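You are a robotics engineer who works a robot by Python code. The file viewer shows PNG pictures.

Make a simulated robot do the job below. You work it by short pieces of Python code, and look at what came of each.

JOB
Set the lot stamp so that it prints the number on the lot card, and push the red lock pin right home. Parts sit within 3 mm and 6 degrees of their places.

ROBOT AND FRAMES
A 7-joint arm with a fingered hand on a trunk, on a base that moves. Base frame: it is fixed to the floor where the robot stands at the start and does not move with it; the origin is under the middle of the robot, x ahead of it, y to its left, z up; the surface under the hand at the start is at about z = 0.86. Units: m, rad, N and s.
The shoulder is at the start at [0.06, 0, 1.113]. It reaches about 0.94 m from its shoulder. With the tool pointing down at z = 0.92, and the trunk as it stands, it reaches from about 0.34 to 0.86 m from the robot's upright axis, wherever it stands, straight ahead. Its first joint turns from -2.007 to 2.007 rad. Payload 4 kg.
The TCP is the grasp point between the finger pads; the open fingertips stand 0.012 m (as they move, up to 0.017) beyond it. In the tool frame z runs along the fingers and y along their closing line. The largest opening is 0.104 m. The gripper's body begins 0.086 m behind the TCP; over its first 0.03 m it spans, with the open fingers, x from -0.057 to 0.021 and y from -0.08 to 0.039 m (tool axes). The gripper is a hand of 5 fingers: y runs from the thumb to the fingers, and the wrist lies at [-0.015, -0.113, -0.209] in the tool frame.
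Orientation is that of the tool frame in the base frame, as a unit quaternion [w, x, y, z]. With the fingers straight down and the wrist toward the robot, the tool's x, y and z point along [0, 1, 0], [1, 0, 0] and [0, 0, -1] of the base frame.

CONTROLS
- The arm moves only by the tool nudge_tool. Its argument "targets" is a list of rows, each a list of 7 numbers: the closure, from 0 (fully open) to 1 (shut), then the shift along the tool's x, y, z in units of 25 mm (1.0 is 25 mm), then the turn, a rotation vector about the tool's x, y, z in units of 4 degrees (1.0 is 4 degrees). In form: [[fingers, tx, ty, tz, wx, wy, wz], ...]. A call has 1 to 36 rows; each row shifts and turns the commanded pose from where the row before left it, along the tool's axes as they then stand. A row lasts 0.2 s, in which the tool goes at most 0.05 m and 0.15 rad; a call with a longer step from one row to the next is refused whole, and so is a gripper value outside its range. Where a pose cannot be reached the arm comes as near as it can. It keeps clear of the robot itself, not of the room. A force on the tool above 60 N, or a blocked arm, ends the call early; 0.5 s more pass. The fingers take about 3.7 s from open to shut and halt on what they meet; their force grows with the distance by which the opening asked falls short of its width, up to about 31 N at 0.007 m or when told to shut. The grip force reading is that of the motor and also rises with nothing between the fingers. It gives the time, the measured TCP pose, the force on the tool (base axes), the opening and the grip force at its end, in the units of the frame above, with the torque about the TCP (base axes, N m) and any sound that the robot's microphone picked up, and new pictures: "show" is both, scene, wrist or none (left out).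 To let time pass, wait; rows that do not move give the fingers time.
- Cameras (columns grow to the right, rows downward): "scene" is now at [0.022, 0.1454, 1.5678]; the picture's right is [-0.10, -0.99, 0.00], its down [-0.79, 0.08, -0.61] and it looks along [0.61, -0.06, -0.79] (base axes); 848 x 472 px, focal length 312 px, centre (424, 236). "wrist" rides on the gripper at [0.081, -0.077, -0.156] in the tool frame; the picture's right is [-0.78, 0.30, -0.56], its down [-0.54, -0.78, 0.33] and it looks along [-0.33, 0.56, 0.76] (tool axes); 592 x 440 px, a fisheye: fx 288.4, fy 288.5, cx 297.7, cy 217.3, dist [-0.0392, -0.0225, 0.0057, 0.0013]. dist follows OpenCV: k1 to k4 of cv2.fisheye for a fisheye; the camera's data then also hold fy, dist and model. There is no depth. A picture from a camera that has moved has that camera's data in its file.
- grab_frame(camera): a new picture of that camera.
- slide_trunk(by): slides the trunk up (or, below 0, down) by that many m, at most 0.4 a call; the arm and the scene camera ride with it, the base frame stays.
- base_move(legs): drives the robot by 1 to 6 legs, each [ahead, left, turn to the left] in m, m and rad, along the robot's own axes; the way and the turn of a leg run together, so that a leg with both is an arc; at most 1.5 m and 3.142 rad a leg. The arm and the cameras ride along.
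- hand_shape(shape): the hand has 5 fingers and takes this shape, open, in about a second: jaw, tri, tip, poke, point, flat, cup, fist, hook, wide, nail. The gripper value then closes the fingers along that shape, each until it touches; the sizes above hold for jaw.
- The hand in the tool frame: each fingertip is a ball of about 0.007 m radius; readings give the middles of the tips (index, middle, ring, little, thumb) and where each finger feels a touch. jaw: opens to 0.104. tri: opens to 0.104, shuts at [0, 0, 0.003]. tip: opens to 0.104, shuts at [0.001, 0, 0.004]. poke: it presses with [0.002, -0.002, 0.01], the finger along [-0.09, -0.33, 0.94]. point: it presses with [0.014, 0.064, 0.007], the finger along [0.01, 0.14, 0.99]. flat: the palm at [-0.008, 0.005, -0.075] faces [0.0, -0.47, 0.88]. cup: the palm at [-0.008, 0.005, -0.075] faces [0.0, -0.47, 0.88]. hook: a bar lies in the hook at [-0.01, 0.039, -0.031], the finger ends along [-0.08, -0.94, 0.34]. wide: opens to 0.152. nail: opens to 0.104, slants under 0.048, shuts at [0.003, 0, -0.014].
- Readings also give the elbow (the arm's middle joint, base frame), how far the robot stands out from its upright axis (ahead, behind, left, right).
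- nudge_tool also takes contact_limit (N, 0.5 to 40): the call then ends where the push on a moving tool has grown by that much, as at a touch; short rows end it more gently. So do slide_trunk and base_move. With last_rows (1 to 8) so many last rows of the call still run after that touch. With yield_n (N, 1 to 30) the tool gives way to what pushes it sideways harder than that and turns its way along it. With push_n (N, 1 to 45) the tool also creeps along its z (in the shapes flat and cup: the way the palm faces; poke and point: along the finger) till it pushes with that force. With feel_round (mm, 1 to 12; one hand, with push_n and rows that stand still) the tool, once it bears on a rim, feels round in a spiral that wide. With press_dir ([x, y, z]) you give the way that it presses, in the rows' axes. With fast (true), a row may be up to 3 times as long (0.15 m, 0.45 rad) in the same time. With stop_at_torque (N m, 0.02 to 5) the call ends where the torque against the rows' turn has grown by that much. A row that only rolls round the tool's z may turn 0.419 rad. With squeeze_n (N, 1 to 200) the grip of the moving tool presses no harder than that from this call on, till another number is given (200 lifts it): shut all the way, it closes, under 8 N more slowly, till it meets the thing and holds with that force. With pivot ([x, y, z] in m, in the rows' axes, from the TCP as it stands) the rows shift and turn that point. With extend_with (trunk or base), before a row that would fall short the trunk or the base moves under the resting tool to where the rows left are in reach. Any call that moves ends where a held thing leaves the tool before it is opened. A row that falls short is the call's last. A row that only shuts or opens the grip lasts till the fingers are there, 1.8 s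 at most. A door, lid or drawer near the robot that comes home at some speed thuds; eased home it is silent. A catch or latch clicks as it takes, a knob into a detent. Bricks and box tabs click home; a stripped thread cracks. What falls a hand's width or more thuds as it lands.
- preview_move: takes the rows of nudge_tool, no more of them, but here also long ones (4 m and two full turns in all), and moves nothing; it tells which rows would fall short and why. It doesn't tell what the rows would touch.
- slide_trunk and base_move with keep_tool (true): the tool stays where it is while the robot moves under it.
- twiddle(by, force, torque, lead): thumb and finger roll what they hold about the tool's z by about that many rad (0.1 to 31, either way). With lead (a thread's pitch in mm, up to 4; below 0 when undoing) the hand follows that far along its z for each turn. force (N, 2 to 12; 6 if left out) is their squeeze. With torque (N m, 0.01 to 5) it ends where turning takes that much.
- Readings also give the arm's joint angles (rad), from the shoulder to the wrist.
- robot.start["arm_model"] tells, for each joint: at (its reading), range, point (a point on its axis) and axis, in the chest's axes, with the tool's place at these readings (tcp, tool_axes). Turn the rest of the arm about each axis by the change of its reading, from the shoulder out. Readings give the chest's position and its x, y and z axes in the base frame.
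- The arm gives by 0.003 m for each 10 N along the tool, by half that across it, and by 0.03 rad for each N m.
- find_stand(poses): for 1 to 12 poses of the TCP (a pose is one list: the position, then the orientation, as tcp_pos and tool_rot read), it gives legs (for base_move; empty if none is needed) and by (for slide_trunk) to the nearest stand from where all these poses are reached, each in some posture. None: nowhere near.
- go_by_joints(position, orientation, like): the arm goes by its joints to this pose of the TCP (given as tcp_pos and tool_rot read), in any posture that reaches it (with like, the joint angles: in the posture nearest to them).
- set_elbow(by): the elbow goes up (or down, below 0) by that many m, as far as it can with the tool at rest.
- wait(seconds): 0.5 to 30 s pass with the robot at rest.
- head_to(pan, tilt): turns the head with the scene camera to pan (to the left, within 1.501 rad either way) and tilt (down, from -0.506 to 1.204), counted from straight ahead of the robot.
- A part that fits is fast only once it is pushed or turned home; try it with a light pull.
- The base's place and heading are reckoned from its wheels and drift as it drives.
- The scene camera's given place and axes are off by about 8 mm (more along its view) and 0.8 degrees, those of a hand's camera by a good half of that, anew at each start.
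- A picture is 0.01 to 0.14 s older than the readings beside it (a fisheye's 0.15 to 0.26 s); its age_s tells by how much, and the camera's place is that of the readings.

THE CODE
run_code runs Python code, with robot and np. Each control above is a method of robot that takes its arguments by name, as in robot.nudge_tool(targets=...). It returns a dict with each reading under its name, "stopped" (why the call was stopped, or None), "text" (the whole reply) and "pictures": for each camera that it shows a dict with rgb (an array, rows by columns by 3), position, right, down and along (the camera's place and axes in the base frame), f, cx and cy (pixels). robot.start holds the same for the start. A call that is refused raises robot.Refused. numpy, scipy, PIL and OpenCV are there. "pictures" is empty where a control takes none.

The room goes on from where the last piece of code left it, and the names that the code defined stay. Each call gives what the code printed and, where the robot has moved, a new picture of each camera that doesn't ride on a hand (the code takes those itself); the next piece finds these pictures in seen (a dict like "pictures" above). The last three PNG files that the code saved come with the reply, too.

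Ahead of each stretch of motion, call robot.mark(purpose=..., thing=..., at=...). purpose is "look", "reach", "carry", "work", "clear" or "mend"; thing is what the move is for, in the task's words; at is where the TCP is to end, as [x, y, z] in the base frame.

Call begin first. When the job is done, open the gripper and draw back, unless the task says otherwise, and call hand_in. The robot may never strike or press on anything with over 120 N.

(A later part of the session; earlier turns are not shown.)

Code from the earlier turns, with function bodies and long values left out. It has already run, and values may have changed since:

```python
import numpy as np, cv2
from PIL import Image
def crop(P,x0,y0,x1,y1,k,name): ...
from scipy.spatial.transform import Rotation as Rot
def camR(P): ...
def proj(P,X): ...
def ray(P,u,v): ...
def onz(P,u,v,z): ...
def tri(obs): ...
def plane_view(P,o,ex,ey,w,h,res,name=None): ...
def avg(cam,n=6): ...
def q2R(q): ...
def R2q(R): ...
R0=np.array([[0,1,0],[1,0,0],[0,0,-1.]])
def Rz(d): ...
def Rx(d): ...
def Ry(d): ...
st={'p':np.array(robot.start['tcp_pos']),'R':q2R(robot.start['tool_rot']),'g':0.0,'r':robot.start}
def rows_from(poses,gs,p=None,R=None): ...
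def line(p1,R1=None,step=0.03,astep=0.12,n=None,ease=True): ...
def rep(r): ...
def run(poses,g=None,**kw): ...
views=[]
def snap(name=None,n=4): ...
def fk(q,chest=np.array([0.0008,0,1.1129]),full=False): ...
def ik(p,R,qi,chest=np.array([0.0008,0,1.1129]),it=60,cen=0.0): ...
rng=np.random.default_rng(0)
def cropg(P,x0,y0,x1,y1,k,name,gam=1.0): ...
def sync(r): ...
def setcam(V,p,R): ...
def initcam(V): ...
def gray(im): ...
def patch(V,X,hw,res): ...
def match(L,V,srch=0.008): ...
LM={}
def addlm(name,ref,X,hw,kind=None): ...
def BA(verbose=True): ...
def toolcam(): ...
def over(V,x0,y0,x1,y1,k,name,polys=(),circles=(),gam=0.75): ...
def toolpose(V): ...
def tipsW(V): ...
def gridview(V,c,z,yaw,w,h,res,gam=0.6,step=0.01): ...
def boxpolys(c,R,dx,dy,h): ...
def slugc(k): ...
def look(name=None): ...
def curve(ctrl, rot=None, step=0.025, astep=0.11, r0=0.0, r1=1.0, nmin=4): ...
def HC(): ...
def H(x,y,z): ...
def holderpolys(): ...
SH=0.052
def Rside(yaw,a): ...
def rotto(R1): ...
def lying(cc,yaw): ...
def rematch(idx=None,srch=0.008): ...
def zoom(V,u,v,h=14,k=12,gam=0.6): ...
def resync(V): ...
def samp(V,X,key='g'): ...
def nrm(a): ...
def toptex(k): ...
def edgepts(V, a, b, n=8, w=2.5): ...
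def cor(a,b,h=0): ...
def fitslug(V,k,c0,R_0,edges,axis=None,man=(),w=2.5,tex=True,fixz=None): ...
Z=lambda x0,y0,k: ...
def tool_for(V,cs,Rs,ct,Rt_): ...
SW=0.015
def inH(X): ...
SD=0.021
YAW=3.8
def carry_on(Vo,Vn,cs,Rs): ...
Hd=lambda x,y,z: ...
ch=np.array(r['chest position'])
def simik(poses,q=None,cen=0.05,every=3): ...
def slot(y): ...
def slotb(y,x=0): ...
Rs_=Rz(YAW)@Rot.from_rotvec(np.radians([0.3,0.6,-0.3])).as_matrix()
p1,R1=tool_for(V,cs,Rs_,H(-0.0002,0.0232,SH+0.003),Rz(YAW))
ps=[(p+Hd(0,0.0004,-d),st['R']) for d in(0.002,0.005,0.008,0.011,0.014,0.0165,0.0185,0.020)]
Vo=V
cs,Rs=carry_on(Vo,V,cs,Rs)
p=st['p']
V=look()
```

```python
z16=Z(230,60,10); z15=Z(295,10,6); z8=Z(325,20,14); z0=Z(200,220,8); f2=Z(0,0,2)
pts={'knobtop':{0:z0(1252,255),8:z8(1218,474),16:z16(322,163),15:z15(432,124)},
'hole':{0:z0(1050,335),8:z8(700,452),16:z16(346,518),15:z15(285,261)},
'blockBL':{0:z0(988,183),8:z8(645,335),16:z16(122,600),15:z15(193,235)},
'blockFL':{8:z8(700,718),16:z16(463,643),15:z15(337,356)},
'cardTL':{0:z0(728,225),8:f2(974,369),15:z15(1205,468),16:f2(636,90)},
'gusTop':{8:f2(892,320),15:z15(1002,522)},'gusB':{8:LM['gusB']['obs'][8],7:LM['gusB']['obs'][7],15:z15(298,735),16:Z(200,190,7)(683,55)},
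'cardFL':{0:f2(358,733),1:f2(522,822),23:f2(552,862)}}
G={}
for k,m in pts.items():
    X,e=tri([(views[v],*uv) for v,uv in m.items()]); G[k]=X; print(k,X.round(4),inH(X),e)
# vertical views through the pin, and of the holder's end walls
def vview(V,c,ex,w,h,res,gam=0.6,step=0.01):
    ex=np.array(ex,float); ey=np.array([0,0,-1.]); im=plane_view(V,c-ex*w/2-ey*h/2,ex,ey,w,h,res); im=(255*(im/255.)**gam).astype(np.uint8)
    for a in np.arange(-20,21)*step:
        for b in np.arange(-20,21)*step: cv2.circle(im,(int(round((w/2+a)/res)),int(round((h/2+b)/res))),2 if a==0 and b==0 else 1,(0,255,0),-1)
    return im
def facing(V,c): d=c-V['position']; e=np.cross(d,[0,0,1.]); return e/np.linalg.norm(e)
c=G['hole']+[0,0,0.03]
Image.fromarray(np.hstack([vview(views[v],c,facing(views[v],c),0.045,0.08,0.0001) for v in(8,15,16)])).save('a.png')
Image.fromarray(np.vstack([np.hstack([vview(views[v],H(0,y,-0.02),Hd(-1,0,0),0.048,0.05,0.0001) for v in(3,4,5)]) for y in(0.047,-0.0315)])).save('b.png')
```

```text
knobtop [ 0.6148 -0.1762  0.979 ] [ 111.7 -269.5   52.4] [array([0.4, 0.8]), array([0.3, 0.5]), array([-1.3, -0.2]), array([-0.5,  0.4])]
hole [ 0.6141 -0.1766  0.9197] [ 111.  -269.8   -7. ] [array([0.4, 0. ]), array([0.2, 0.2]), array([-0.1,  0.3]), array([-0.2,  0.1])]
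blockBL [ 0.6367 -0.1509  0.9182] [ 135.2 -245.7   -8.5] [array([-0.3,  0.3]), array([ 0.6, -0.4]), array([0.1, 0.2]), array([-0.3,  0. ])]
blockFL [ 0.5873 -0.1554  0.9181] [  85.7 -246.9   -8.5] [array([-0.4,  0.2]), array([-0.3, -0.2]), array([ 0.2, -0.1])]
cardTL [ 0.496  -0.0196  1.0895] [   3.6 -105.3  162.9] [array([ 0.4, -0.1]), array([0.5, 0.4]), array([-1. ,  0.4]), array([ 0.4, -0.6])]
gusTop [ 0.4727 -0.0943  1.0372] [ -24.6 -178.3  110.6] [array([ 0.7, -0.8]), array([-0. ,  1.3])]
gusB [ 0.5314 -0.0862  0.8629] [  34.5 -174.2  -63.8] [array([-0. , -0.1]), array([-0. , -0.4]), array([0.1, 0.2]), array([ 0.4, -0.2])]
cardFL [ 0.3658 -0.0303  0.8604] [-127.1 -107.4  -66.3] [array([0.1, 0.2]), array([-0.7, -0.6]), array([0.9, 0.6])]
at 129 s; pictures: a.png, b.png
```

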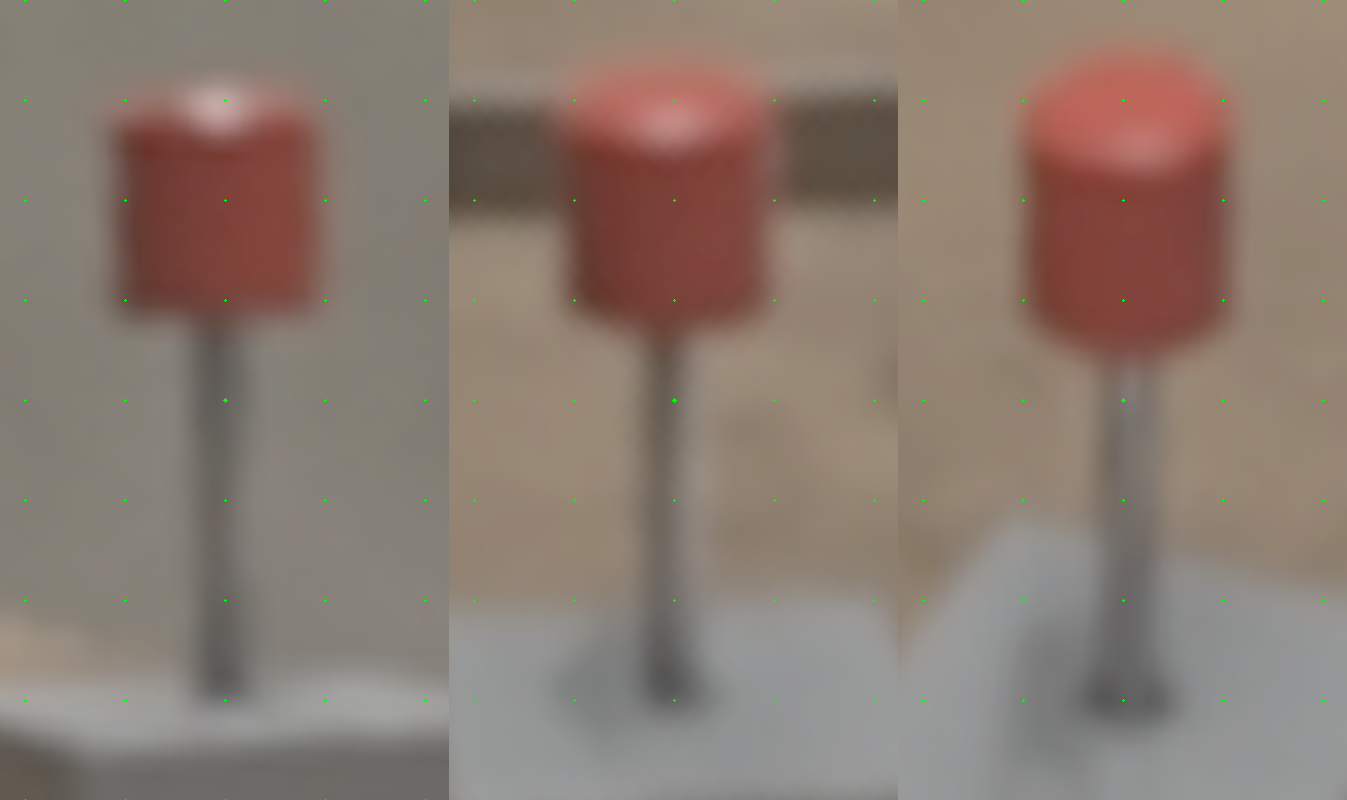

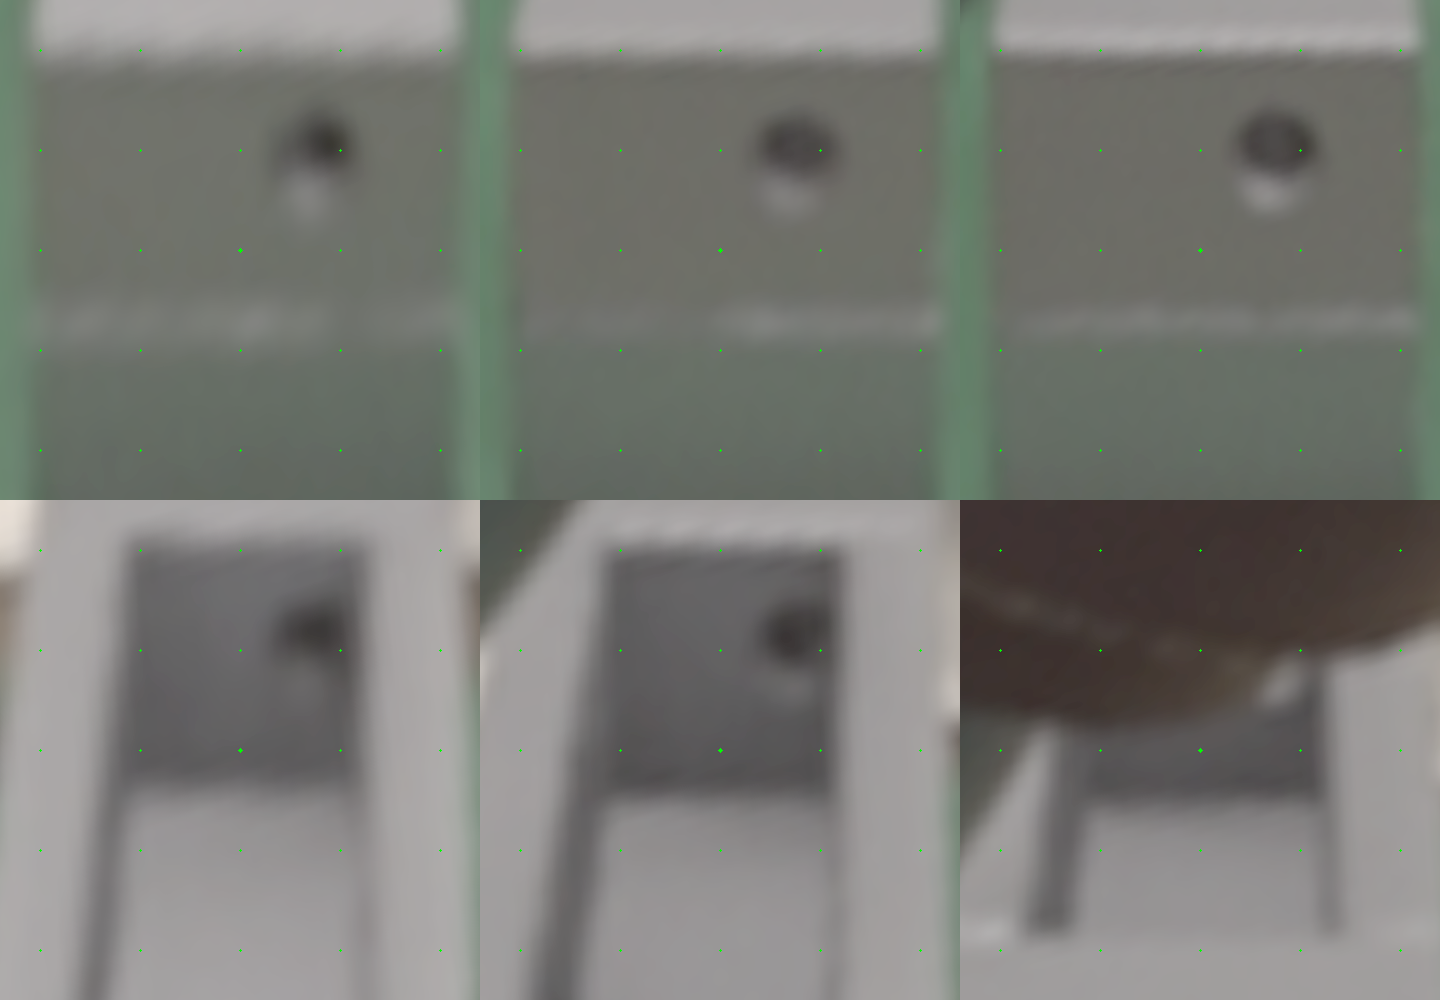

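```python
from scipy.spatial import cKDTree
from scipy.spatial.transform import Slerp
def tri_pts(a,b,c,n=70): return np.array([a+(b-a)*i/n+(c-a)*j/n for i in range(n+1) for j in range(n+1-i)])
def quad_pts(a,b,c,n=90,m=120): return np.array([a+(b-a)*i/n+(c-a)*j/m for i in range(n+1) for j in range(m+1)])
def box_pts(c,d,yaw,n=12):
    g=np.linspace(-.5,.5,n); P_=np.array([[a,b,e] for a in g for b in g for e in g if max(abs(a),abs(b),abs(e))>.499]); return c+(P_*d)@Rz(yaw).T
OB={'board':quad_pts(H(-.127,-.106,-.066),H(.0036,-.105,.163),H(-.127,-.5,-.066)),
'rib':tri_pts(H(.0345,-.174,-.064),H(-.0246,-.175,.1106),H(-.125,-.175,-.064)),
'holder':box_pts(H(0,0,-.027),[.043,.094,.054],YAW,20),'slugs':box_pts(H(0,0,.0125),[.022,.062,.025],YAW,16),
'block':box_pts(np.array([0.614,-0.1766,0.889]),[.05,.05,.06],YAW,16)}
TR={k:cKDTree(v) for k,v in OB.items()}
def seg(a,b,r0,r1=None,n=6): 
    r1=r0 if r1 is None else r1; return [list(np.array(a)+(np.array(b)-a)*t)+[r0+(r1-r0)*t] for t in np.linspace(0,1,n)]
HS={'fing':seg([.008,.017,.003],[.011,.036,-.045],.007,.009)+seg([.011,.036,-.045],[.012,.027,-.09],.009,.012)+seg([-.008,.017,.003],[-.008,.036,-.045],.007,.009)+seg([-.008,.036,-.045],[-.008,.027,-.09],.009,.012),
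'curl':seg([-.027,.027,-.09],[-.027,.031,-.045],.011,.009)+seg([-.027,.031,-.045],[-.026,.005,-.036],.009)+seg([-.045,.02,-.1],[-.042,.027,-.055],.011,.009)+seg([-.042,.027,-.055],[-.039,.004,-.045],.009),
'thumb':seg([0,-.017,.003],[0,-.035,-.04],.008,.011)+seg([0,-.035,-.04],[.004,-.03,-.1],.012,.02),
'palm':seg([0,.015,-.1],[-.002,-.04,-.13],.022,.025)+seg([-.036,.01,-.105],[-.033,-.04,-.13],.022,.025)+seg([-.015,-.05,-.135],[-.015,-.113,-.209],.04,.048),
'cam':seg([.02,-.07,-.17],[.085,-.085,-.165],.012,.03)}
HS={k:np.array(v) for k,v in HS.items()}
def clear(p,R,q=None,skip=()):
    S_={k:np.c_[p+v[:,:3]@R.T,v[:,3]] for k,v in HS.items()}
    if q is not None:
        pts=fk(q,ch,True)[2]; S_['fore']=np.array(seg(pts[3],pts[5],.06,.045,12)); S_['upper']=np.array(seg(pts[1],pts[3],.06,.06,10))
    res=[((T.query(s[:,:3])[0]-s[:,3]).min(),k,o) for k,s in S_.items() for o,T in TR.items() if o not in skip]+[((s[:,2]-s[:,3]).min()-0.8595,k,'table') for k,s in S_.items()]
    return [(round(a*1000),b,c) for a,b,c in sorted(res)[:3]]
RB=np.array([[0,-1,0],[0,0,-1],[1,0,0.]])  # x up, y=-X, z=-Y
print(np.linalg.det(RB))
knob=np.array([0.6143,-0.1768,0.9688])
def Rins(t): return Rz(YAW)@Ry(t)@Rz(180)@R0
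for az in(4,15,25,35):
    q,e=ik(knob,Rz(az)@RB,[-0.3,1.5,-0.5,0.9,-0.5,1.4,2.0],ch,cen=0.1); print(az,q.round(2),round(e,4),fk(q,ch,True)[2][3].round(2),clear(knob,Rz(az)@RB,q))
for t in(15,20,25,30,35):
  for y in(-.153,-.08):
    p=H(-.0072,y,-.011)-Rins(t)@[0,0,.003]
    q,e=ik(p,Rins(t),[0,1.4,-0.6,1.0,0.5,1.8,2.6],ch,cen=0.1); print(t,y,q.round(2),round(e,4),fk(q,ch,True)[2][3].round(2),clear(p,Rins(t),q))
V=views[38]; p,Rt=toolpose(V)
over(V,250,220,430,380,6,'a.png',polys=[[p+Rt@[-s,-0.001,0.003] for s in np.linspace(0,0.104,10)]],circles=[(p+Rt@[-0.104,-0.001,0.003],0.003)]);
```

```text
1.0
4 [ 0.02  2.18 -2.5   0.44  1.11  1.86  3.  ] 0.1161 [0.38 0.14 1.03] [(-1, 'fore', 'slugs'), (14, 'curl', 'block'), (22, 'fore', 'holder')]
15 [-0.1   2.37 -2.55  0.81  1.18  1.64  3.  ] 0.0667 [0.34 0.16 0.98] [(-36, 'fore', 'slugs'), (-11, 'fore', 'holder'), (12, 'curl', 'block')]
25 [-0.22  2.49 -2.44  1.04  1.17  1.41  3.  ] 0.0431 [0.3  0.19 0.95] [(-48, 'fore', 'slugs'), (-25, 'fore', 'holder'), (10, 'curl', 'block')]
35 [-0.36  2.58 -2.28  1.23  1.18  1.17  3.  ] 0.0266 [0.27 0.21 0.94] [(-48, 'fore', 'slugs'), (-29, 'fore', 'holder'), (7, 'curl', 'block')]
15 -0.153 [-0.05  1.42 -0.76  1.07  0.34  1.67  2.48] 0.0 [0.44 0.16 1.29] [(-1, 'fing', 'rib'), (9, 'palm', 'rib'), (13, 'thumb', 'rib')]
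15 -0.08 [-0.21  1.38 -0.76  1.19  0.41  1.66  2.54] 0.0 [0.43 0.21 1.3 ] [(6, 'curl', 'slugs'), (18, 'fing', 'holder'), (18, 'fing', 'board')]
20 -0.153 [-0.02  1.47 -0.74  0.97  0.29  1.78  2.5 ] 0.0 [0.44 0.15 1.27] [(-1, 'fing', 'rib'), (13, 'thumb', 'rib'), (15, 'palm', 'rib')]
20 -0.08 [-0.18  1.43 -0.74  1.1   0.37  1.76  2.57] 0.0 [0.44 0.2  1.28] [(5, 'curl', 'slugs'), (18, 'fing', 'holder'), (19, 'curl', 'holder')]
25 -0.153 [ 0.01  1.52 -0.72  0.86  0.24  1.88  2.53] 0.0 [0.44 0.14 1.25] [(0, 'fing', 'rib'), (13, 'thumb', 'rib'), (22, 'palm', 'rib')]
25 -0.08 [-0.14  1.48 -0.71  1.    0.32  1.86  2.6 ] 0.0 [0.44 0.19 1.27] [(5, 'curl', 'slugs'), (18, 'fing', 'holder'), (18, 'curl', 'holder')]
30 -0.153 [ 0.05  1.58 -0.69  0.75  0.19  1.99  2.54] 0.0 [0.44 0.12 1.23] [(1, 'fing', 'rib'), (13, 'thumb', 'rib'), (28, 'palm', 'rib')]
30 -0.08 [-0.11  1.53 -0.67  0.9   0.27  1.96  2.62] 0.0 [0.44 0.18 1.25] [(4, 'curl', 'slugs'), (17, 'curl', 'holder'), (18, 'fing', 'holder')]
35 -0.153 [ 0.1   1.64 -0.61  0.62  0.09  2.01  2.58] 0.0405 [0.44 0.11 1.21] [(1, 'fing', 'rib'), (13, 'thumb', 'rib'), (34, 'palm', 'rib')]
35 -0.08 [-0.04  1.57 -0.57  0.79  0.17  2.01  2.67] 0.0232 [0.45 0.16 1.23] [(4, 'curl', 'slugs'), (16, 'curl', 'holder'), (18, 'fing', 'holder')]
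at 129 s; pictures: a.png
```

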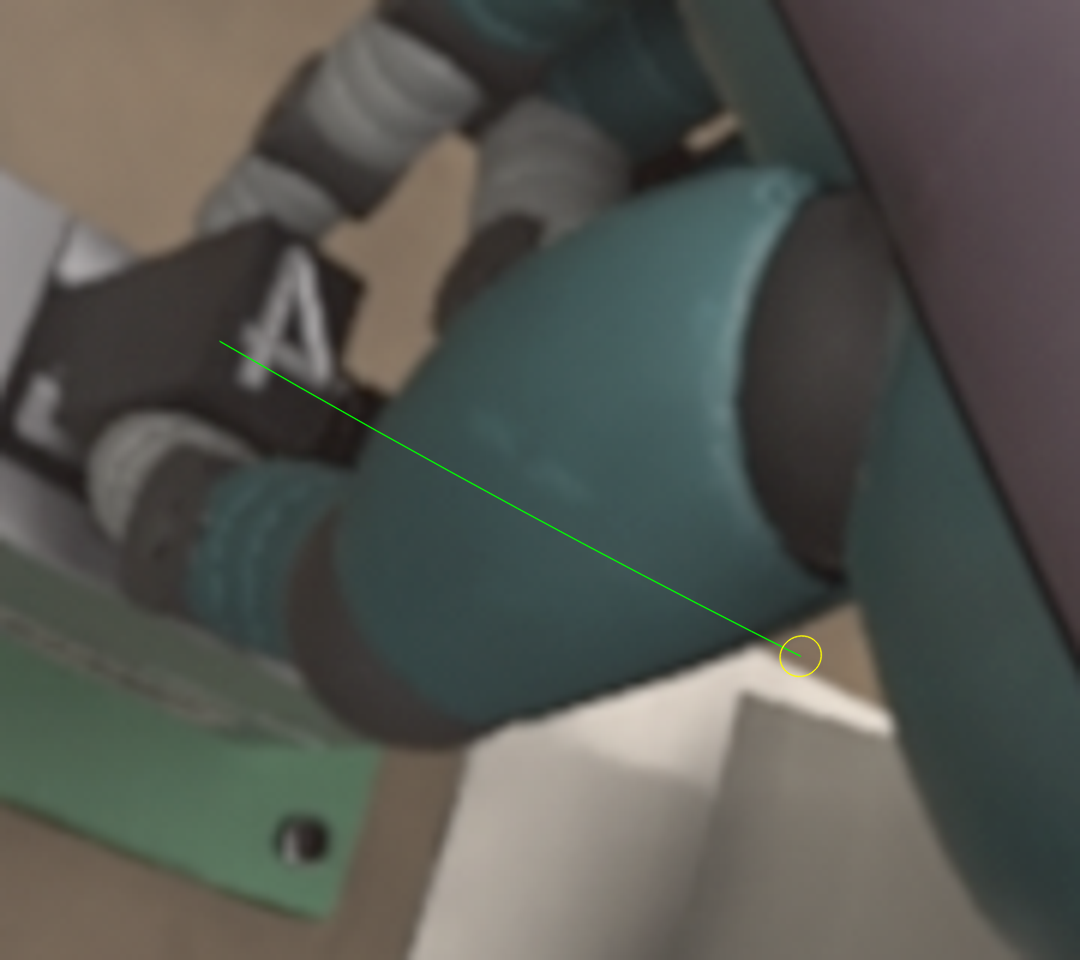

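```python
def sols(p,R,n=40):
    out=[]
    for i in range(n):
        s=np.array([rng.uniform(-1,1),rng.uniform(.8,1.8),rng.uniform(-1.5,1.5),1.0,rng.uniform(-2.8,2.8),rng.choice([-1.5,1.5]),rng.uniform(-3,3)])
        q,e=ik(p,R,s,ch,it=40)
        if e<1e-3: out.append(q)
    out.sort(key=lambda q:(np.sign(q[5]),np.sign(q[6]) if q[5]>0 else np.sign(q[4]),q[2])); return out
print('pick')
for q in sols(knob,Rz(20)@RB): print(q.round(2),fk(q,ch,True)[2][3].round(2),clear(knob,Rz(20)@RB,q,skip=('block',))[0])
print('ins'); p=H(-.0072,-.15,-.011)-Rins(22)@[0,0,.003]
for q in sols(p,Rins(22)): print(q.round(2),fk(q,ch,True)[2][3].round(2),clear(p,Rins(22),q,skip=('rib',))[:2])
```

```text
pick
[-0.36  2.21 -1.81  0.93 -2.55 -1.32  0.21] [0.36 0.24 1.02] (-4, 'fore', 'slugs')
[-0.38  2.07 -1.53  0.93 -2.86 -1.26  0.34] [0.38 0.25 1.07] (18, 'fore', 'slugs')
[-0.38  2.07 -1.53  0.93 -2.86 -1.26  0.34] [0.38 0.25 1.07] (18, 'fore', 'slugs')
[ 0.45  2.43  2.5   0.93 -1.16 -1.92  0.04] [0.3  0.04 0.97] (-43, 'fore', 'slugs')
[ 0.42  2.45  2.57  0.93 -1.21 -1.89  0.03] [0.3  0.05 0.96] (-45, 'fore', 'slugs')
[-0.16  1.67 -0.65  0.93  2.37 -1.37  0.79] [0.44 0.2  1.2 ] (36, 'palm', 'rib')
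[-0.09  1.63 -0.48  0.93  2.18 -1.44  0.85] [0.44 0.17 1.21] (36, 'palm', 'rib')
[-0.05  1.61 -0.4   0.93  2.09 -1.47  0.87] [0.44 0.16 1.22] (36, 'palm', 'rib')
[ 0.04  1.58 -0.22  0.93  1.91 -1.55  0.91] [0.45 0.13 1.23] (36, 'palm', 'rib')
[ 0.17  1.57  0.04  0.93  1.65 -1.68  0.93] [0.44 0.08 1.23] (36, 'palm', 'rib')
[ 0.18  1.57  0.06  0.93  1.63 -1.69  0.94] [0.44 0.08 1.23] (36, 'palm', 'rib')
[ 0.27  1.58  0.24  0.93  1.45 -1.78  0.93] [0.43 0.05 1.23] (29, 'fore', 'board')
[ 0.3   1.59  0.3   0.93  1.39 -1.81  0.93] [0.43 0.04 1.23] (22, 'fore', 'board')
[ 0.34  1.61  0.39  0.93  1.29 -1.86  0.92] [0.43 0.02 1.22] (12, 'fore', 'board')
[ 0.49  1.7   0.72  0.93  0.92 -2.01  0.83] [ 0.4  -0.02  1.19] (-24, 'fore', 'board')
[-0.27  1.79 -0.96  0.93 -0.42  1.28 -2.49] [0.42 0.23 1.16] (36, 'palm', 'rib')
[-0.13  1.65 -0.58  0.93 -0.86  1.4  -2.33] [0.44 0.19 1.2 ] (36, 'palm', 'rib')
[ 0.02  1.58 -0.25  0.93 -1.2   1.54 -2.24] [0.45 0.13 1.23] (36, 'palm', 'rib')
[ 0.12  1.57 -0.06  0.93 -1.4   1.63 -2.21] [0.44 0.1  1.23] (36, 'palm', 'rib')
[ 0.23  1.58  0.17  0.93 -1.62  1.75 -2.21] [0.44 0.06 1.23] (35, 'fore', 'board')
[ 0.26  1.58  0.23  0.93 -1.68  1.78 -2.21] [0.43 0.05 1.23] (30, 'fore', 'board')
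[ 0.28  1.59  0.26  0.93 -1.72  1.79 -2.21] [0.43 0.04 1.23] (26, 'fore', 'board')
[ 0.29  1.59  0.29  0.93 -1.74  1.8  -2.21] [0.43 0.04 1.23] (23, 'fore', 'board')
[ 0.41  1.64  0.55  0.93 -2.02  1.93 -2.26] [0.42 0.   1.21] (-6, 'fore', 'board')
[ 0.42  1.65  0.56  0.93 -2.04  1.94 -2.26] [ 0.41 -0.    1.21] (-7, 'fore', 'board')
[ 0.46  1.68  0.66  0.93 -2.15  1.98 -2.29] [ 0.41 -0.01  1.2 ] (-18, 'fore', 'board')
ins
[-0.08  1.55 -0.91  0.93 -2.71 -1.85 -0.71] [0.44 0.17 1.24] [(26, 'fing', 'board'), (26, 'palm', 'board')]
[-0.02  1.49 -0.74  0.93 -2.86 -1.82 -0.63] [0.44 0.15 1.26] [(26, 'fing', 'board'), (26, 'palm', 'board')]
[-0.02  1.49 -0.74  0.93 -2.86 -1.82 -0.63] [0.44 0.15 1.26] [(26, 'fing', 'board'), (26, 'palm', 'board')]
[-0.02  1.49 -0.74  0.93 -2.86 -1.82 -0.63] [0.44 0.15 1.26] [(26, 'fing', 'board'), (26, 'palm', 'board')]
[-0.02  1.49 -0.74  0.93 -2.86 -1.82 -0.63] [0.44 0.15 1.26] [(26, 'fing', 'board'), (26, 'palm', 'board')]
[-0.02  1.49 -0.74  0.93 -2.86 -1.82 -0.63] [0.44 0.15 1.26] [(26, 'fing', 'board'), (26, 'palm', 'board')]
[-0.02  1.49 -0.74  0.93 -2.86 -1.82 -0.63] [0.44 0.15 1.26] [(26, 'fing', 'board'), (26, 'palm', 'board')]
[ 0.27  1.37 -0.06  0.93  2.86 -1.82 -0.3 ] [0.43 0.05 1.3 ] [(26, 'fing', 'board'), (26, 'palm', 'board')]
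[ 0.27  1.37 -0.06  0.93  2.86 -1.82 -0.3 ] [0.43 0.05 1.3 ] [(26, 'fing', 'board'), (26, 'palm', 'board')]
[ 0.3   1.37 -0.01  0.93  2.83 -1.82 -0.28] [0.42 0.04 1.3 ] [(26, 'fing', 'board'), (26, 'palm', 'board')]
[ 0.3   1.37 -0.01  0.93  2.82 -1.82 -0.28] [0.42 0.04 1.3 ] [(26, 'fing', 'board'), (26, 'palm', 'board')]
[ 0.48  1.4   0.39  0.93  2.51 -1.91 -0.11] [ 0.4  -0.02  1.29] [(26, 'fing', 'board'), (26, 'palm', 'board')]
[ 0.55  1.44  0.56  0.93  2.38 -1.96 -0.05] [ 0.39 -0.04  1.28] [(26, 'fing', 'board'), (26, 'palm', 'board')]
[ 0.6   1.48  0.69  0.93  2.27 -2.01 -0.  ] [ 0.38 -0.06  1.27] [(26, 'fing', 'board'), (26, 'palm', 'board')]
[-0.11  1.61 -1.05  0.94  0.55  1.88  2.37] [0.44 0.18 1.22] [(26, 'fing', 'board'), (26, 'palm', 'board')]
[-0.1   1.58 -0.98  0.94  0.49  1.86  2.39] [0.44 0.18 1.23] [(26, 'fing', 'board'), (26, 'palm', 'board')]
[-0.09  1.57 -0.95  0.94  0.47  1.86  2.41] [0.44 0.17 1.23] [(26, 'fing', 'board'), (26, 'palm', 'board')]
[-0.08  1.56 -0.92  0.94  0.44  1.85  2.42] [0.44 0.17 1.24] [(26, 'fing', 'board'), (26, 'palm', 'board')]
[-0.06  1.53 -0.85  0.94  0.38  1.84  2.46] [0.44 0.16 1.25] [(26, 'fing', 'board'), (26, 'palm', 'board')]
[ 0.21  1.38 -0.2   0.94 -0.16  1.8   2.77] [0.43 0.07 1.3 ] [(26, 'fing', 'board'), (26, 'palm', 'board')]
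[ 0.23  1.37 -0.15  0.94 -0.21  1.81  2.8 ] [0.43 0.06 1.3 ] [(26, 'fing', 'board'), (26, 'palm', 'board')]
[ 0.27  1.37 -0.06  0.94 -0.27  1.82  2.83] [0.43 0.05 1.3 ] [(26, 'fing', 'board'), (26, 'palm', 'board')]
[ 0.28  1.37 -0.04  0.94 -0.29  1.82  2.84] [0.42 0.05 1.3 ] [(26, 'fing', 'board'), (26, 'palm', 'board')]
[ 0.35  1.37  0.11  0.94 -0.41  1.84  2.91] [0.42 0.02 1.3 ] [(26, 'fing', 'board'), (26, 'palm', 'board')]
[ 0.36  1.37  0.12  0.94 -0.42  1.85  2.91] [0.42 0.02 1.3 ] [(26, 'fing', 'board'), (26, 'palm', 'board')]
[ 0.39  1.38  0.19  0.94 -0.47  1.86  2.94] [0.41 0.01 1.3 ] [(26, 'fing', 'board'), (26, 'palm', 'board')]
at 129 s; pictures: none, as the robot has not moved
```

```python
qa=np.array(st['r']['joint angles']); ch=np.array(st['r']['chest position'])
def Rpick(az,up): return Rz(az)@Rx(-up)@RB
print(Rpick(20,4).round(2))
for stg,Rs_ in(([0.60,-0.02,1.01],Rpick(20,0)),([0.605,-0.09,1.0],Rpick(20,0)),([0.60,-0.125,0.985],Rpick(20,2))):
    qb,e=ik(np.array(stg),Rs_,[-0.3,1.55,-0.5,1.0,2.2,-1.4,0.85],ch); print(stg,qb.round(2),e)
    for t in np.linspace(0,1,11):
        q=qa+(qb-qa)*t; p,R=fk(q,ch); print('  ',p.round(3),clear(p,R,q))
```

```text
[[-0.02 -0.94  0.34]
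 [ 0.07 -0.34 -0.94]
 [ 1.    0.    0.07]]
[0.6, -0.02, 1.01] [-0.39  1.48 -0.44  1.12  2.33 -1.6   0.88] 9.554478028931503e-09
   [0.506 0.108 0.994] [(31, 'thumb', 'slugs'), (41, 'fing', 'slugs'), (56, 'thumb', 'holder')]
   [0.58  0.1   1.005] [(63, 'palm', 'board'), (75, 'thumb', 'slugs'), (85, 'thumb', 'holder')]
   [0.645 0.081 1.023] [(66, 'palm', 'board'), (95, 'fore', 'board'), (106, 'curl', 'board')]
   [0.697 0.052 1.044] [(69, 'palm', 'board'), (85, 'fore', 'board'), (124, 'curl', 'board')]
   [0.731 0.019 1.065] [(76, 'palm', 'board'), (86, 'fore', 'board'), (133, 'curl', 'board')]
   [ 0.745 -0.014  1.082] [(89, 'palm', 'board'), (99, 'fore', 'board'), (121, 'palm', 'slugs')]
   [ 0.74  -0.04   1.091] [(102, 'palm', 'board'), (112, 'palm', 'slugs'), (115, 'fore', 'slugs')]
   [ 0.718 -0.055  1.09 ] [(98, 'palm', 'board'), (105, 'curl', 'board'), (107, 'palm', 'slugs')]
   [ 0.685 -0.058  1.075] [(88, 'palm', 'board'), (94, 'fing', 'board'), (94, 'curl', 'board')]
   [ 0.644 -0.047  1.048] [(77, 'fing', 'board'), (79, 'palm', 'slugs'), (81, 'palm', 'board')]
   [ 0.6  -0.02  1.01] [(40, 'palm', 'slugs'), (40, 'curl', 'slugs'), (44, 'curl', 'holder')]
[0.605, -0.09, 1.0] [-0.28  1.51 -0.48  1.1   2.28 -1.5   0.87] 1.6307477115760176e-08
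   [0.506 0.108 0.994] [(31, 'thumb', 'slugs'), (41, 'fing', 'slugs'), (56, 'thumb', 'holder')]
   [0.577 0.093 1.003] [(56, 'palm', 'board'), (72, 'thumb', 'slugs'), (81, 'curl', 'board')]
   [0.641 0.065 1.017] [(53, 'palm', 'board'), (86, 'fore', 'board'), (98, 'curl', 'board')]
   [0.691 0.028 1.034] [(51, 'palm', 'board'), (69, 'fore', 'board'), (116, 'thumb', 'board')]
   [ 0.723 -0.013  1.052] [(53, 'palm', 'board'), (63, 'fore', 'board'), (119, 'cam', 'board')]
   [ 0.737 -0.052  1.067] [(62, 'palm', 'board'), (69, 'fore', 'board'), (116, 'palm', 'slugs')]
   [ 0.733 -0.084  1.077] [(75, 'palm', 'board'), (86, 'fore', 'board'), (105, 'palm', 'slugs')]
   [ 0.713 -0.106  1.076] [(88, 'palm', 'board'), (99, 'palm', 'slugs'), (99, 'curl', 'board')]
   [ 0.683 -0.115  1.063] [(84, 'palm', 'board'), (90, 'fing', 'board'), (92, 'curl', 'board')]
   [ 0.645 -0.11   1.038] [(74, 'palm', 'board'), (74, 'fing', 'board'), (83, 'curl', 'rib')]
   [ 0.605 -0.09   1.   ] [(49, 'palm', 'holder'), (55, 'curl', 'holder'), (58, 'palm', 'slugs')]
[0.6, -0.125, 0.985] [-0.22  1.57 -0.51  1.07  2.26 -1.46  0.9 ] 4.7840017526531084e-08
   [0.506 0.108 0.994] [(31, 'thumb', 'slugs'), (41, 'fing', 'slugs'), (56, 'thumb', 'holder')]
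   [0.576 0.088 1.   ] [(52, 'palm', 'board'), (69, 'thumb', 'slugs'), (78, 'curl', 'board')]
   [0.639 0.056 1.011] [(45, 'palm', 'board'), (79, 'fore', 'board'), (94, 'curl', 'board')]
   [0.688 0.015 1.026] [(41, 'palm', 'board'), (58, 'fore', 'board'), (107, 'cam', 'board')]
   [ 0.72  -0.03   1.041] [(40, 'palm', 'board'), (48, 'fore', 'board'), (107, 'cam', 'board')]
   [ 0.733 -0.073  1.054] [(47, 'palm', 'board'), (53, 'fore', 'board'), (106, 'palm', 'slugs')]
   [ 0.728 -0.108  1.062] [(63, 'palm', 'board'), (68, 'fore', 'board'), (93, 'palm', 'slugs')]
   [ 0.709 -0.132  1.061] [(80, 'palm', 'board'), (83, 'fore', 'board'), (86, 'palm', 'slugs')]
   [ 0.678 -0.144  1.049] [(81, 'palm', 'board'), (83, 'palm', 'slugs'), (86, 'fore', 'slugs')]
   [ 0.641 -0.141  1.023] [(62, 'curl', 'rib'), (62, 'palm', 'rib'), (69, 'curl', 'block')]
   [ 0.6   -0.125  0.985] [(39, 'curl', 'rib'), (43, 'fing', 'rib'), (53, 'palm', 'rib')]
at 129 s; pictures: none, as the robot has not moved
```

```python
print(onz(views[1],300,120,0.8595),onz(views[1],360,160,0.8595))
robot.mark(purpose='reach',thing='red lock pin',at=list(map(float,knob)))
r=robot.hand_shape(shape='tri'); rep(r); print(r['fingertips']); st['g']=0.0
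stg=np.array([0.60,-0.06,1.005]); Rs_=Rpick(20,0)
qb,e=ik(stg,Rs_,[-0.3,1.55,-0.5,1.0,2.2,-1.4,0.85],ch)
r=robot.go_by_joints(position=list(map(float,stg)),orientation=R2q(Rs_),like=list(map(float,qb))); sync(r); print(r['text'])
V=look('b.png')
```

```text
[0.94830362 0.11112571 0.8595    ] [ 0.98124091 -0.07982239  0.8595    ]
{'t': 129.9, 'stopped': None, 'tcp_pos': [0.5057, 0.1083, 0.9917], 'tool_rot': [0.006, 0.68, 0.733, 0.005], 'ft_force': [-0.9, 0.4, -0.3], 'wrist_torque': [-0.03, 0.02, 0.03], 'opening': 0.0961, 'grasp_force': 0.1, 'joint angles': [0.04, 0.553, -0.168, 2.253, -0.637, -0.386, 0.454]}
[[0.008, 0.0538, 0.0036], [-0.0091, 0.0564, 0.0046], [-0.024, -0.0065, -0.056], [-0.0353, -0.0079, -0.0617], [0.0002, -0.0588, 0.0019]]
{'t': 134.3, 'stopped': None, 'tcp_pos': [0.601, -0.0608, 1.005], 'tool_rot': [0.405, 0.58, -0.404, 0.58], 'ft_force': [0.5, -0.1, 0.3], 'wrist_torque': [-0.01, 0.01, 0.01], 'opening': 0.097, 'grasp_force': 0.0, 'joint angles': [-0.318, 1.477, -0.447, 1.141, 2.278, -1.534, 0.892]}
t: 134.3
tcp_pos: [0.601, -0.0608, 1.005]
tool_rot: [0.405, 0.58, -0.404, 0.58]
ft_force: [0.5, -0.1, 0.3]
wrist_torque: [-0.01, 0.01, 0.01]
opening: 0.097
grasp_force: 0.0
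shape: tri
fingertips: [[0.008, 0.0538, 0.0036], [-0.0079, 0.0591, 0.0044], [-0.024, -0.0065, -0.056], [-0.0353, -0.0079, -0.0617], [-0.0004, -0.0594, 0.0011]]
joint angles: [-0.318, 1.477, -0.447, 1.141, 2.278, -1.534, 0.892]
elbow: [0.4252, 0.2529, 1.2642]
trunk travel left (down, up): [-0.811, 0.179]
robot x, y, heading: [0.0324, 0.1392, 0.004]
stands out: [0.663, 0.276, 0.276, 0.276]
chest position: [0.0376, 0.1429, 1.2304]
chest axes: [[1.0, 0.0018, -0.0021], [-0.0018, 1.0, -0.0009], [0.0021, 0.0009, 1.0]]
head pan, tilt: [-0.105, 0.909]
view 41
rms px 0.1024 HE [-3.4  4.5 -1.7] [-0.16 -0.37 -0.1 ] sd [0.2 0.2 0.3] [0.03 0.02 0.04] base [ 0.      0.0007 -0.0031] table 0.8594
36 5 tool-reading [0.1 0.7 0. ] [ 0.    0.01 -0.06]
37 41 tool-reading [-0.   0.2  0.1] [-0.02 -0.08  0.02]
38 41 tool-reading [-1.   0.6 -0.7] [ 0.05  0.02 -0.07]
39 42 tool-reading [ 0.8 -0.2 -1.2] [ 0.06  0.   -0.07]
40 40 tool-reading [-1.   0.3 -0.1] [ 0.09  0.01 -0.05]
41 2 tool-reading [-0.2  0.3  0.2] [-0.01  0.06  0.02]
at 135 s; pictures: scene, b.png
```

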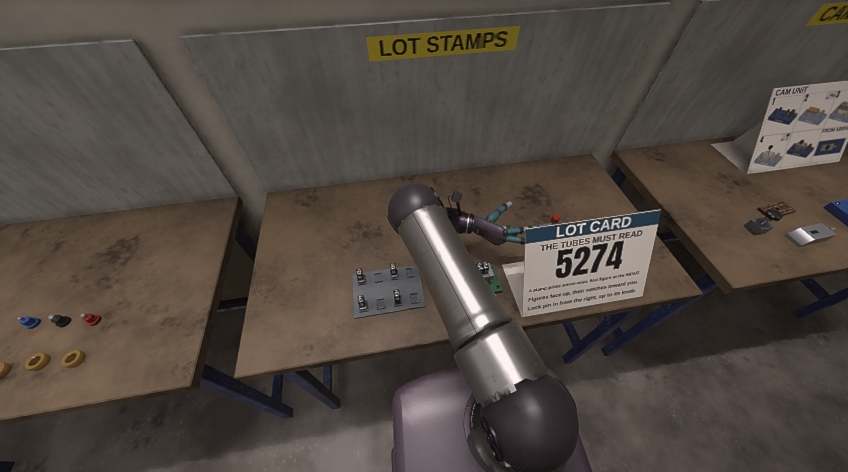

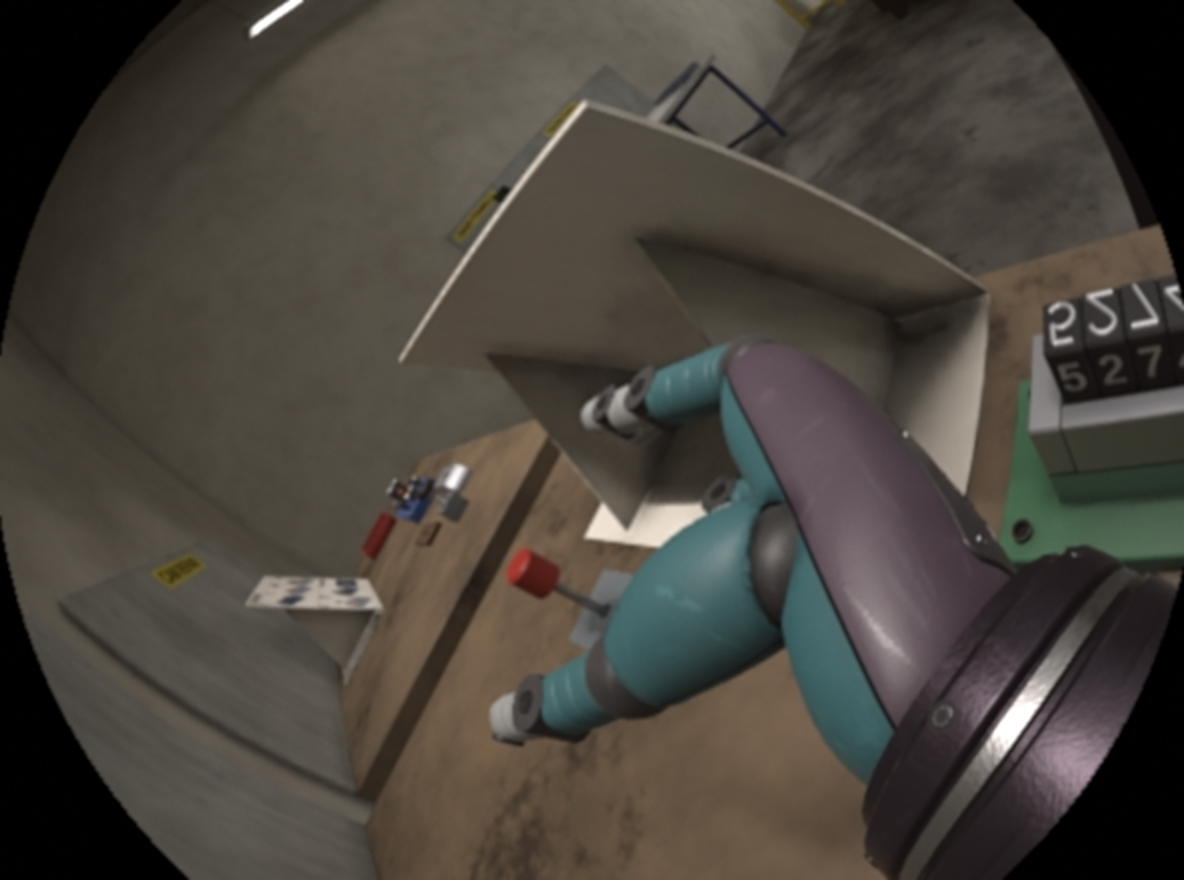

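```python
UP=3; AZ=16; TILT=22
Rp=Rpick(AZ,UP); dpin=Rp.T@[0,0,-1.]
def Rins(t): return Rz(YAW)@Ry(t)@Rx(90-UP)@RB
gT=np.array([0,-0.001,0.002])
tpick=knob-Rp@gT
save=dict(st)
A=curve([tpick-0.06*Rp[:,2]+[0,0,0.008],tpick-0.025*Rp[:,2]],rotto(Rp),step=0.02)
st['p'],st['R']=tpick+[0,0,0.068],Rp
pS=H(0.055,-0.152,-0.005)-Rins(TILT)@gT
B=curve([st['p']+[0,0.03,0.008],pS+[0.01,0,0.05],pS],rotto(Rins(TILT)),step=0.02,astep=0.1,r0=0.05,r1=0.9)
st.update(save)
C=[(H(-0.0072,y,-0.011)-Rins(TILT)@gT,Rins(TILT)) for y in(-0.152,-0.12,-0.09,-0.07)]
allp=A[1::2]+[(tpick,Rp),(tpick+[0,0,0.068],Rp)]+B+C
print(len(allp),robot.preview_move(targets=rows_from(allp,[0.6]*60))['text'])
q=np.array(r['joint angles'])
for i,(a,b) in enumerate(allp):
    q,e=ik(a,b,q,ch,it=30)
    if i>len(A[1::2]): HS['pin']=np.array(seg(gT+dpin*0.01,gT+dpin*0.105,.003,n=14)+seg(gT-dpin*0.002,gT+dpin*0.002,.01,n=2))
    print(i,a.round(3),q.round(2),round(e,4),clear(a,b,q))
pinS=HS.pop('pin')
```

```text
32 would fall short: row 25, 26, 27, 28 (row 25: joint 5, 6 at its end (1 is at the shoulder); short by 0.017 m and 0.087 rad; another posture of the arm reaches the last pose; with extend_with the robot looks for a place from which the rows are in reach)
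fingertips at the last pose, as now bent (base frame): [[0.431, 0.005, 0.935], [0.425, 0.02, 0.936], [0.507, 0.046, 0.966], [0.51, 0.057, 0.97], [0.536, 0.02, 0.895]]
0 [ 0.6   -0.074  0.998] [-0.3   1.51 -0.45  1.12  2.27 -1.52  0.89] 0.0 [(38, 'palm', 'holder'), (42, 'curl', 'holder'), (44, 'palm', 'slugs')]
1 [ 0.6   -0.105  0.983] [-0.23  1.57 -0.47  1.04  2.27 -1.52  0.89] 0.0 [(46, 'curl', 'rib'), (47, 'fing', 'rib'), (48, 'palm', 'holder')]
2 [ 0.603 -0.137  0.971] [-0.16  1.64 -0.49  0.92  2.27 -1.54  0.87] 0.0 [(38, 'fing', 'block'), (38, 'curl', 'rib'), (38, 'palm', 'table')]
3 [ 0.606 -0.151  0.967] [-0.12  1.67 -0.5   0.87  2.26 -1.55  0.85] 0.0 [(30, 'curl', 'block'), (33, 'fing', 'block'), (34, 'palm', 'table')]
4 [ 0.613 -0.175  0.969] [-0.07  1.69 -0.52  0.81  2.25 -1.53  0.82] 0.0 [(11, 'curl', 'block'), (33, 'fing', 'block'), (35, 'palm', 'table')]
5 [ 0.613 -0.175  1.037] [-0.12  1.52 -0.54  0.99  2.22 -1.49  0.8 ] 0.0 [(10, 'pin', 'block'), (62, 'curl', 'rib'), (62, 'palm', 'rib')]
6 [ 0.613 -0.17   1.038] [-0.13  1.51 -0.54  1.    2.23 -1.5   0.8 ] 0.0 [(11, 'pin', 'block'), (63, 'curl', 'rib'), (63, 'fing', 'board')]
7 [ 0.611 -0.161  1.038] [-0.14  1.49 -0.53  1.02  2.24 -1.5   0.78] 0.0 [(11, 'pin', 'block'), (62, 'fing', 'board'), (64, 'curl', 'rib')]
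8 [ 0.61  -0.153  1.037] [-0.14  1.46 -0.5   1.03  2.26 -1.51  0.73] 0.0 [(12, 'pin', 'block'), (60, 'fing', 'board'), (64, 'palm', 'board')]
9 [ 0.607 -0.145  1.035] [-0.14  1.41 -0.46  1.04  2.29 -1.51  0.66] 0.0 [(24, 'pin', 'block'), (57, 'fing', 'board'), (61, 'palm', 'board')]
10 [ 0.605 -0.138  1.032] [-0.12  1.38 -0.42  1.05  2.32 -1.52  0.58] 0.0 [(39, 'pin', 'block'), (56, 'fing', 'board'), (59, 'palm', 'board')]
11 [ 0.602 -0.132  1.029] [-0.11  1.35 -0.39  1.04  2.35 -1.54  0.51] 0.0 [(53, 'pin', 'block'), (55, 'fing', 'board'), (58, 'palm', 'board')]
12 [ 0.6   -0.127  1.026] [-0.09  1.32 -0.35  1.03  2.39 -1.56  0.43] 0.0 [(55, 'fing', 'board'), (57, 'palm', 'board'), (65, 'pin', 'block')]
13 [ 0.597 -0.122  1.023] [-0.06  1.3  -0.32  1.02  2.42 -1.58  0.36] 0.0 [(55, 'fing', 'board'), (57, 'palm', 'board'), (65, 'curl', 'board')]
14 [ 0.594 -0.116  1.019] [-0.04  1.29 -0.28  1.    2.46 -1.61  0.29] 0.0 [(55, 'fing', 'board'), (58, 'palm', 'board'), (64, 'curl', 'board')]
15 [ 0.591 -0.111  1.015] [-0.01  1.28 -0.25  0.97  2.49 -1.64  0.22] 0.0 [(55, 'fing', 'board'), (58, 'palm', 'board'), (62, 'curl', 'board')]
16 [ 0.587 -0.105  1.011] [ 0.02  1.28 -0.22  0.94  2.53 -1.68  0.15] 0.0 [(55, 'fing', 'board'), (59, 'palm', 'board'), (61, 'curl', 'board')]
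17 [ 0.584 -0.1    1.006] [ 0.05  1.28 -0.19  0.91  2.56 -1.72  0.08] 0.0 [(55, 'fing', 'board'), (59, 'palm', 'board'), (60, 'curl', 'board')]
18 [ 0.581 -0.095  1.001] [ 0.08  1.29 -0.16  0.87  2.6  -1.76  0.02] 0.0 [(55, 'fing', 'board'), (60, 'curl', 'board'), (60, 'palm', 'board')]
19 [ 0.577 -0.09   0.996] [ 0.11  1.31 -0.13  0.83  2.63 -1.81 -0.05] 0.0 [(56, 'fing', 'board'), (60, 'curl', 'board'), (61, 'fing', 'rib')]
20 [ 0.574 -0.085  0.99 ] [ 0.14  1.33 -0.11  0.78  2.66 -1.86 -0.11] 0.0 [(56, 'fing', 'board'), (57, 'fing', 'rib'), (58, 'pin', 'holder')]
21 [ 0.571 -0.081  0.983] [ 0.17  1.36 -0.08  0.73  2.69 -1.91 -0.17] 0.0 [(53, 'fing', 'rib'), (55, 'pin', 'holder'), (58, 'fing', 'board')]
22 [ 0.567 -0.076  0.976] [ 0.2   1.4  -0.06  0.67  2.72 -1.97 -0.22] 0.0 [(49, 'fing', 'rib'), (52, 'pin', 'holder'), (60, 'fing', 'board')]
23 [ 0.563 -0.071  0.967] [ 0.22  1.44 -0.06  0.6   2.78 -2.01 -0.29] 0.0065 [(43, 'fing', 'rib'), (49, 'pin', 'holder'), (55, 'pin', 'rib')]
24 [ 0.557 -0.066  0.952] [ 0.22  1.5  -0.12  0.53  2.86 -2.01 -0.35] 0.0231 [(34, 'fing', 'rib'), (43, 'pin', 'holder'), (46, 'pin', 'rib')]
25 [ 0.553 -0.064  0.938] [ 0.23  1.52 -0.1   0.54  2.86 -2.01 -0.34] 0.0179 [(28, 'fing', 'rib'), (35, 'pin', 'holder'), (40, 'pin', 'rib')]
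26 [ 0.551 -0.063  0.929] [ 0.23  1.53 -0.09  0.54  2.86 -2.01 -0.34] 0.0122 [(23, 'fing', 'rib'), (32, 'pin', 'holder'), (36, 'pin', 'rib')]
27 [ 0.55  -0.063  0.924] [ 0.23  1.54 -0.09  0.54  2.86 -2.01 -0.33] 0.0099 [(21, 'fing', 'rib'), (31, 'pin', 'holder'), (33, 'pin', 'rib')]
28 [ 0.488 -0.067  0.918] [ 0.24  1.35 -0.09  0.97  2.86 -1.79 -0.28] 0.0 [(-2, 'pin', 'holder'), (4, 'fing', 'rib'), (10, 'pin', 'rib')]
29 [ 0.486 -0.035  0.918] [ 0.22  1.33 -0.04  1.03  2.86 -1.77 -0.21] 0.0 [(0, 'pin', 'holder'), (8, 'pin', 'slugs'), (25, 'fing', 'board')]
30 [ 0.484 -0.005  0.918] [ 0.2   1.31  0.02  1.07  2.86 -1.77 -0.14] 0.0 [(1, 'pin', 'holder'), (8, 'pin', 'slugs'), (10, 'curl', 'slugs')]
31 [0.483 0.015 0.918] [ 0.19  1.3   0.06  1.1   2.86 -1.76 -0.1 ] 0.0 [(-1, 'curl', 'slugs'), (-1, 'pin', 'holder'), (8, 'pin', 'slugs')]
at 137 s; pictures: scene
```

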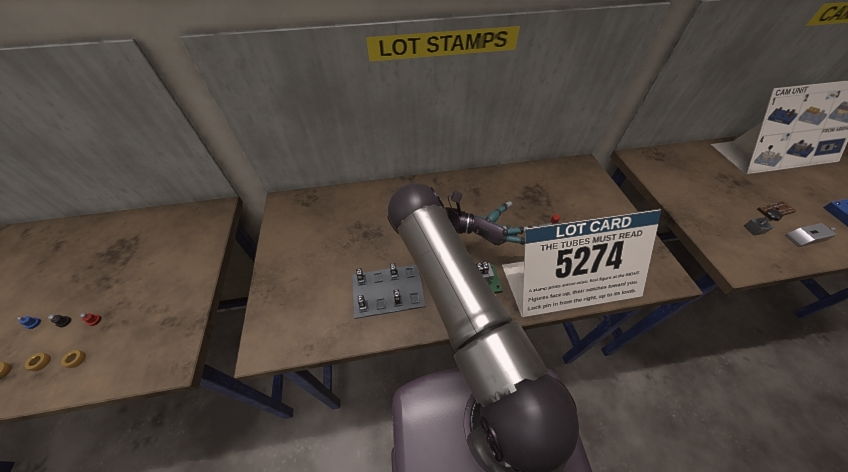

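```python
TILT=18
save=dict(st)
st['p'],st['R']=tpick+[0,0,0.068],Rp
pS=H(0.04,-0.148,-0.005)-Rins(12)@gT
B=curve([st['p']+[0,0.03,0.008],pS+[0.01,0,0.05],pS],rotto(Rins(12)),step=0.02,astep=0.1,r0=0.05,r1=0.9)
st.update(save)
C=[(H(-0.0072,y,-0.011)-Rins(TILT)@gT,Rins(TILT)) for y in(-0.152,-0.12,-0.09,-0.07)]
allp=A[1::2]+[(tpick,Rp),(tpick+[0,0,0.068],Rp)]+B+C
pv=robot.preview_move(targets=rows_from(allp,[0.6]*60))['text']; print(len(allp),pv)
if pv.startswith('every'):
    r=run(A+[A[-1]],g=0.55); print(r['fingertips'],r['elbow'])
    V=look('b.png')
    def cyl(a,b,rad):
        d=(b-a)/np.linalg.norm(b-a); u=np.cross(d,a-views[-1]['position']); u/=np.linalg.norm(u); v=np.cross(d,u); t=np.linspace(0,6.284,40)[:,None]
        ring=rad*(np.cos(t)*u+np.sin(t)*v); return [a+ring,b+ring,[a+rad*u,b+rad*u],[a-rad*u,b-rad*u]]
    def pinpolys(k,d,L=0.104): return cyl(k-0.01*d,k+0.01*d,0.01)+cyl(k+0.01*d,k+L*d,0.003)
    over(V,220,220,350,350,8,'a.png',polys=pinpolys(knob,np.array([0,0,-1.]),0.05),circles=[(t,0.007) for t in tipsW(V)]);
```

```text
32 every row is in reach
fingertips at the last pose, as now bent (base frame): [[0.43, 0.005, 0.931], [0.424, 0.02, 0.931], [0.504, 0.046, 0.967], [0.506, 0.057, 0.972], [0.538, 0.02, 0.898]]
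{'t': 141.1, 'stopped': None, 'tcp_pos': [0.6031, -0.1504, 0.9674], 'tool_rot': [0.438, 0.55, -0.416, 0.577], 'ft_force': [-0.1, 0.6, -0.6], 'wrist_torque': [-0.03, 0.01, 0.03], 'opening': 0.046, 'grasp_force': 0.0, 'joint angles': [-0.124, 1.669, -0.508, 0.876, 2.274, -1.546, 0.852]}
  extra {"joints allow a turn about the tool's z of": [2.269, -6.283]}
  off mm [-2.8  0.8  0. ] deg [ 0.15  0.14 -0.31]
[[0.0088, 0.0303, 0.0043], [-0.0088, 0.0298, 0.0037], [-0.024, -0.0065, -0.056], [-0.0353, -0.0079, -0.0617], [0.0001, -0.0317, 0.0029]] [0.44, 0.1848, 1.2002]
view 42
rms px 0.10320000000000001 HE [-3.5  4.5 -1.5] [-0.16 -0.37 -0.08] sd [0.1 0.2 0.2] [0.03 0.02 0.04] base [ 0.      0.0006 -0.003 ] table 0.8594
37 41 tool-reading [-0.1  0.3  0.1] [-0.01 -0.08  0.02]
38 41 tool-reading [-1.   0.7 -0.7] [ 0.05  0.02 -0.07]
39 42 tool-reading [ 0.8 -0.1 -1.2] [ 0.06  0.   -0.07]
40 40 tool-reading [-1.   0.3 -0.2] [ 0.1   0.01 -0.05]
41 2 tool-reading [-0.3  0.5  0.2] [-0.    0.07  0.  ]
42 2 tool-reading [ 0.6 -0.6 -0.1] [-0.04 -0.01  0.02]
at 141 s; pictures: scene, b.png, a.png
```

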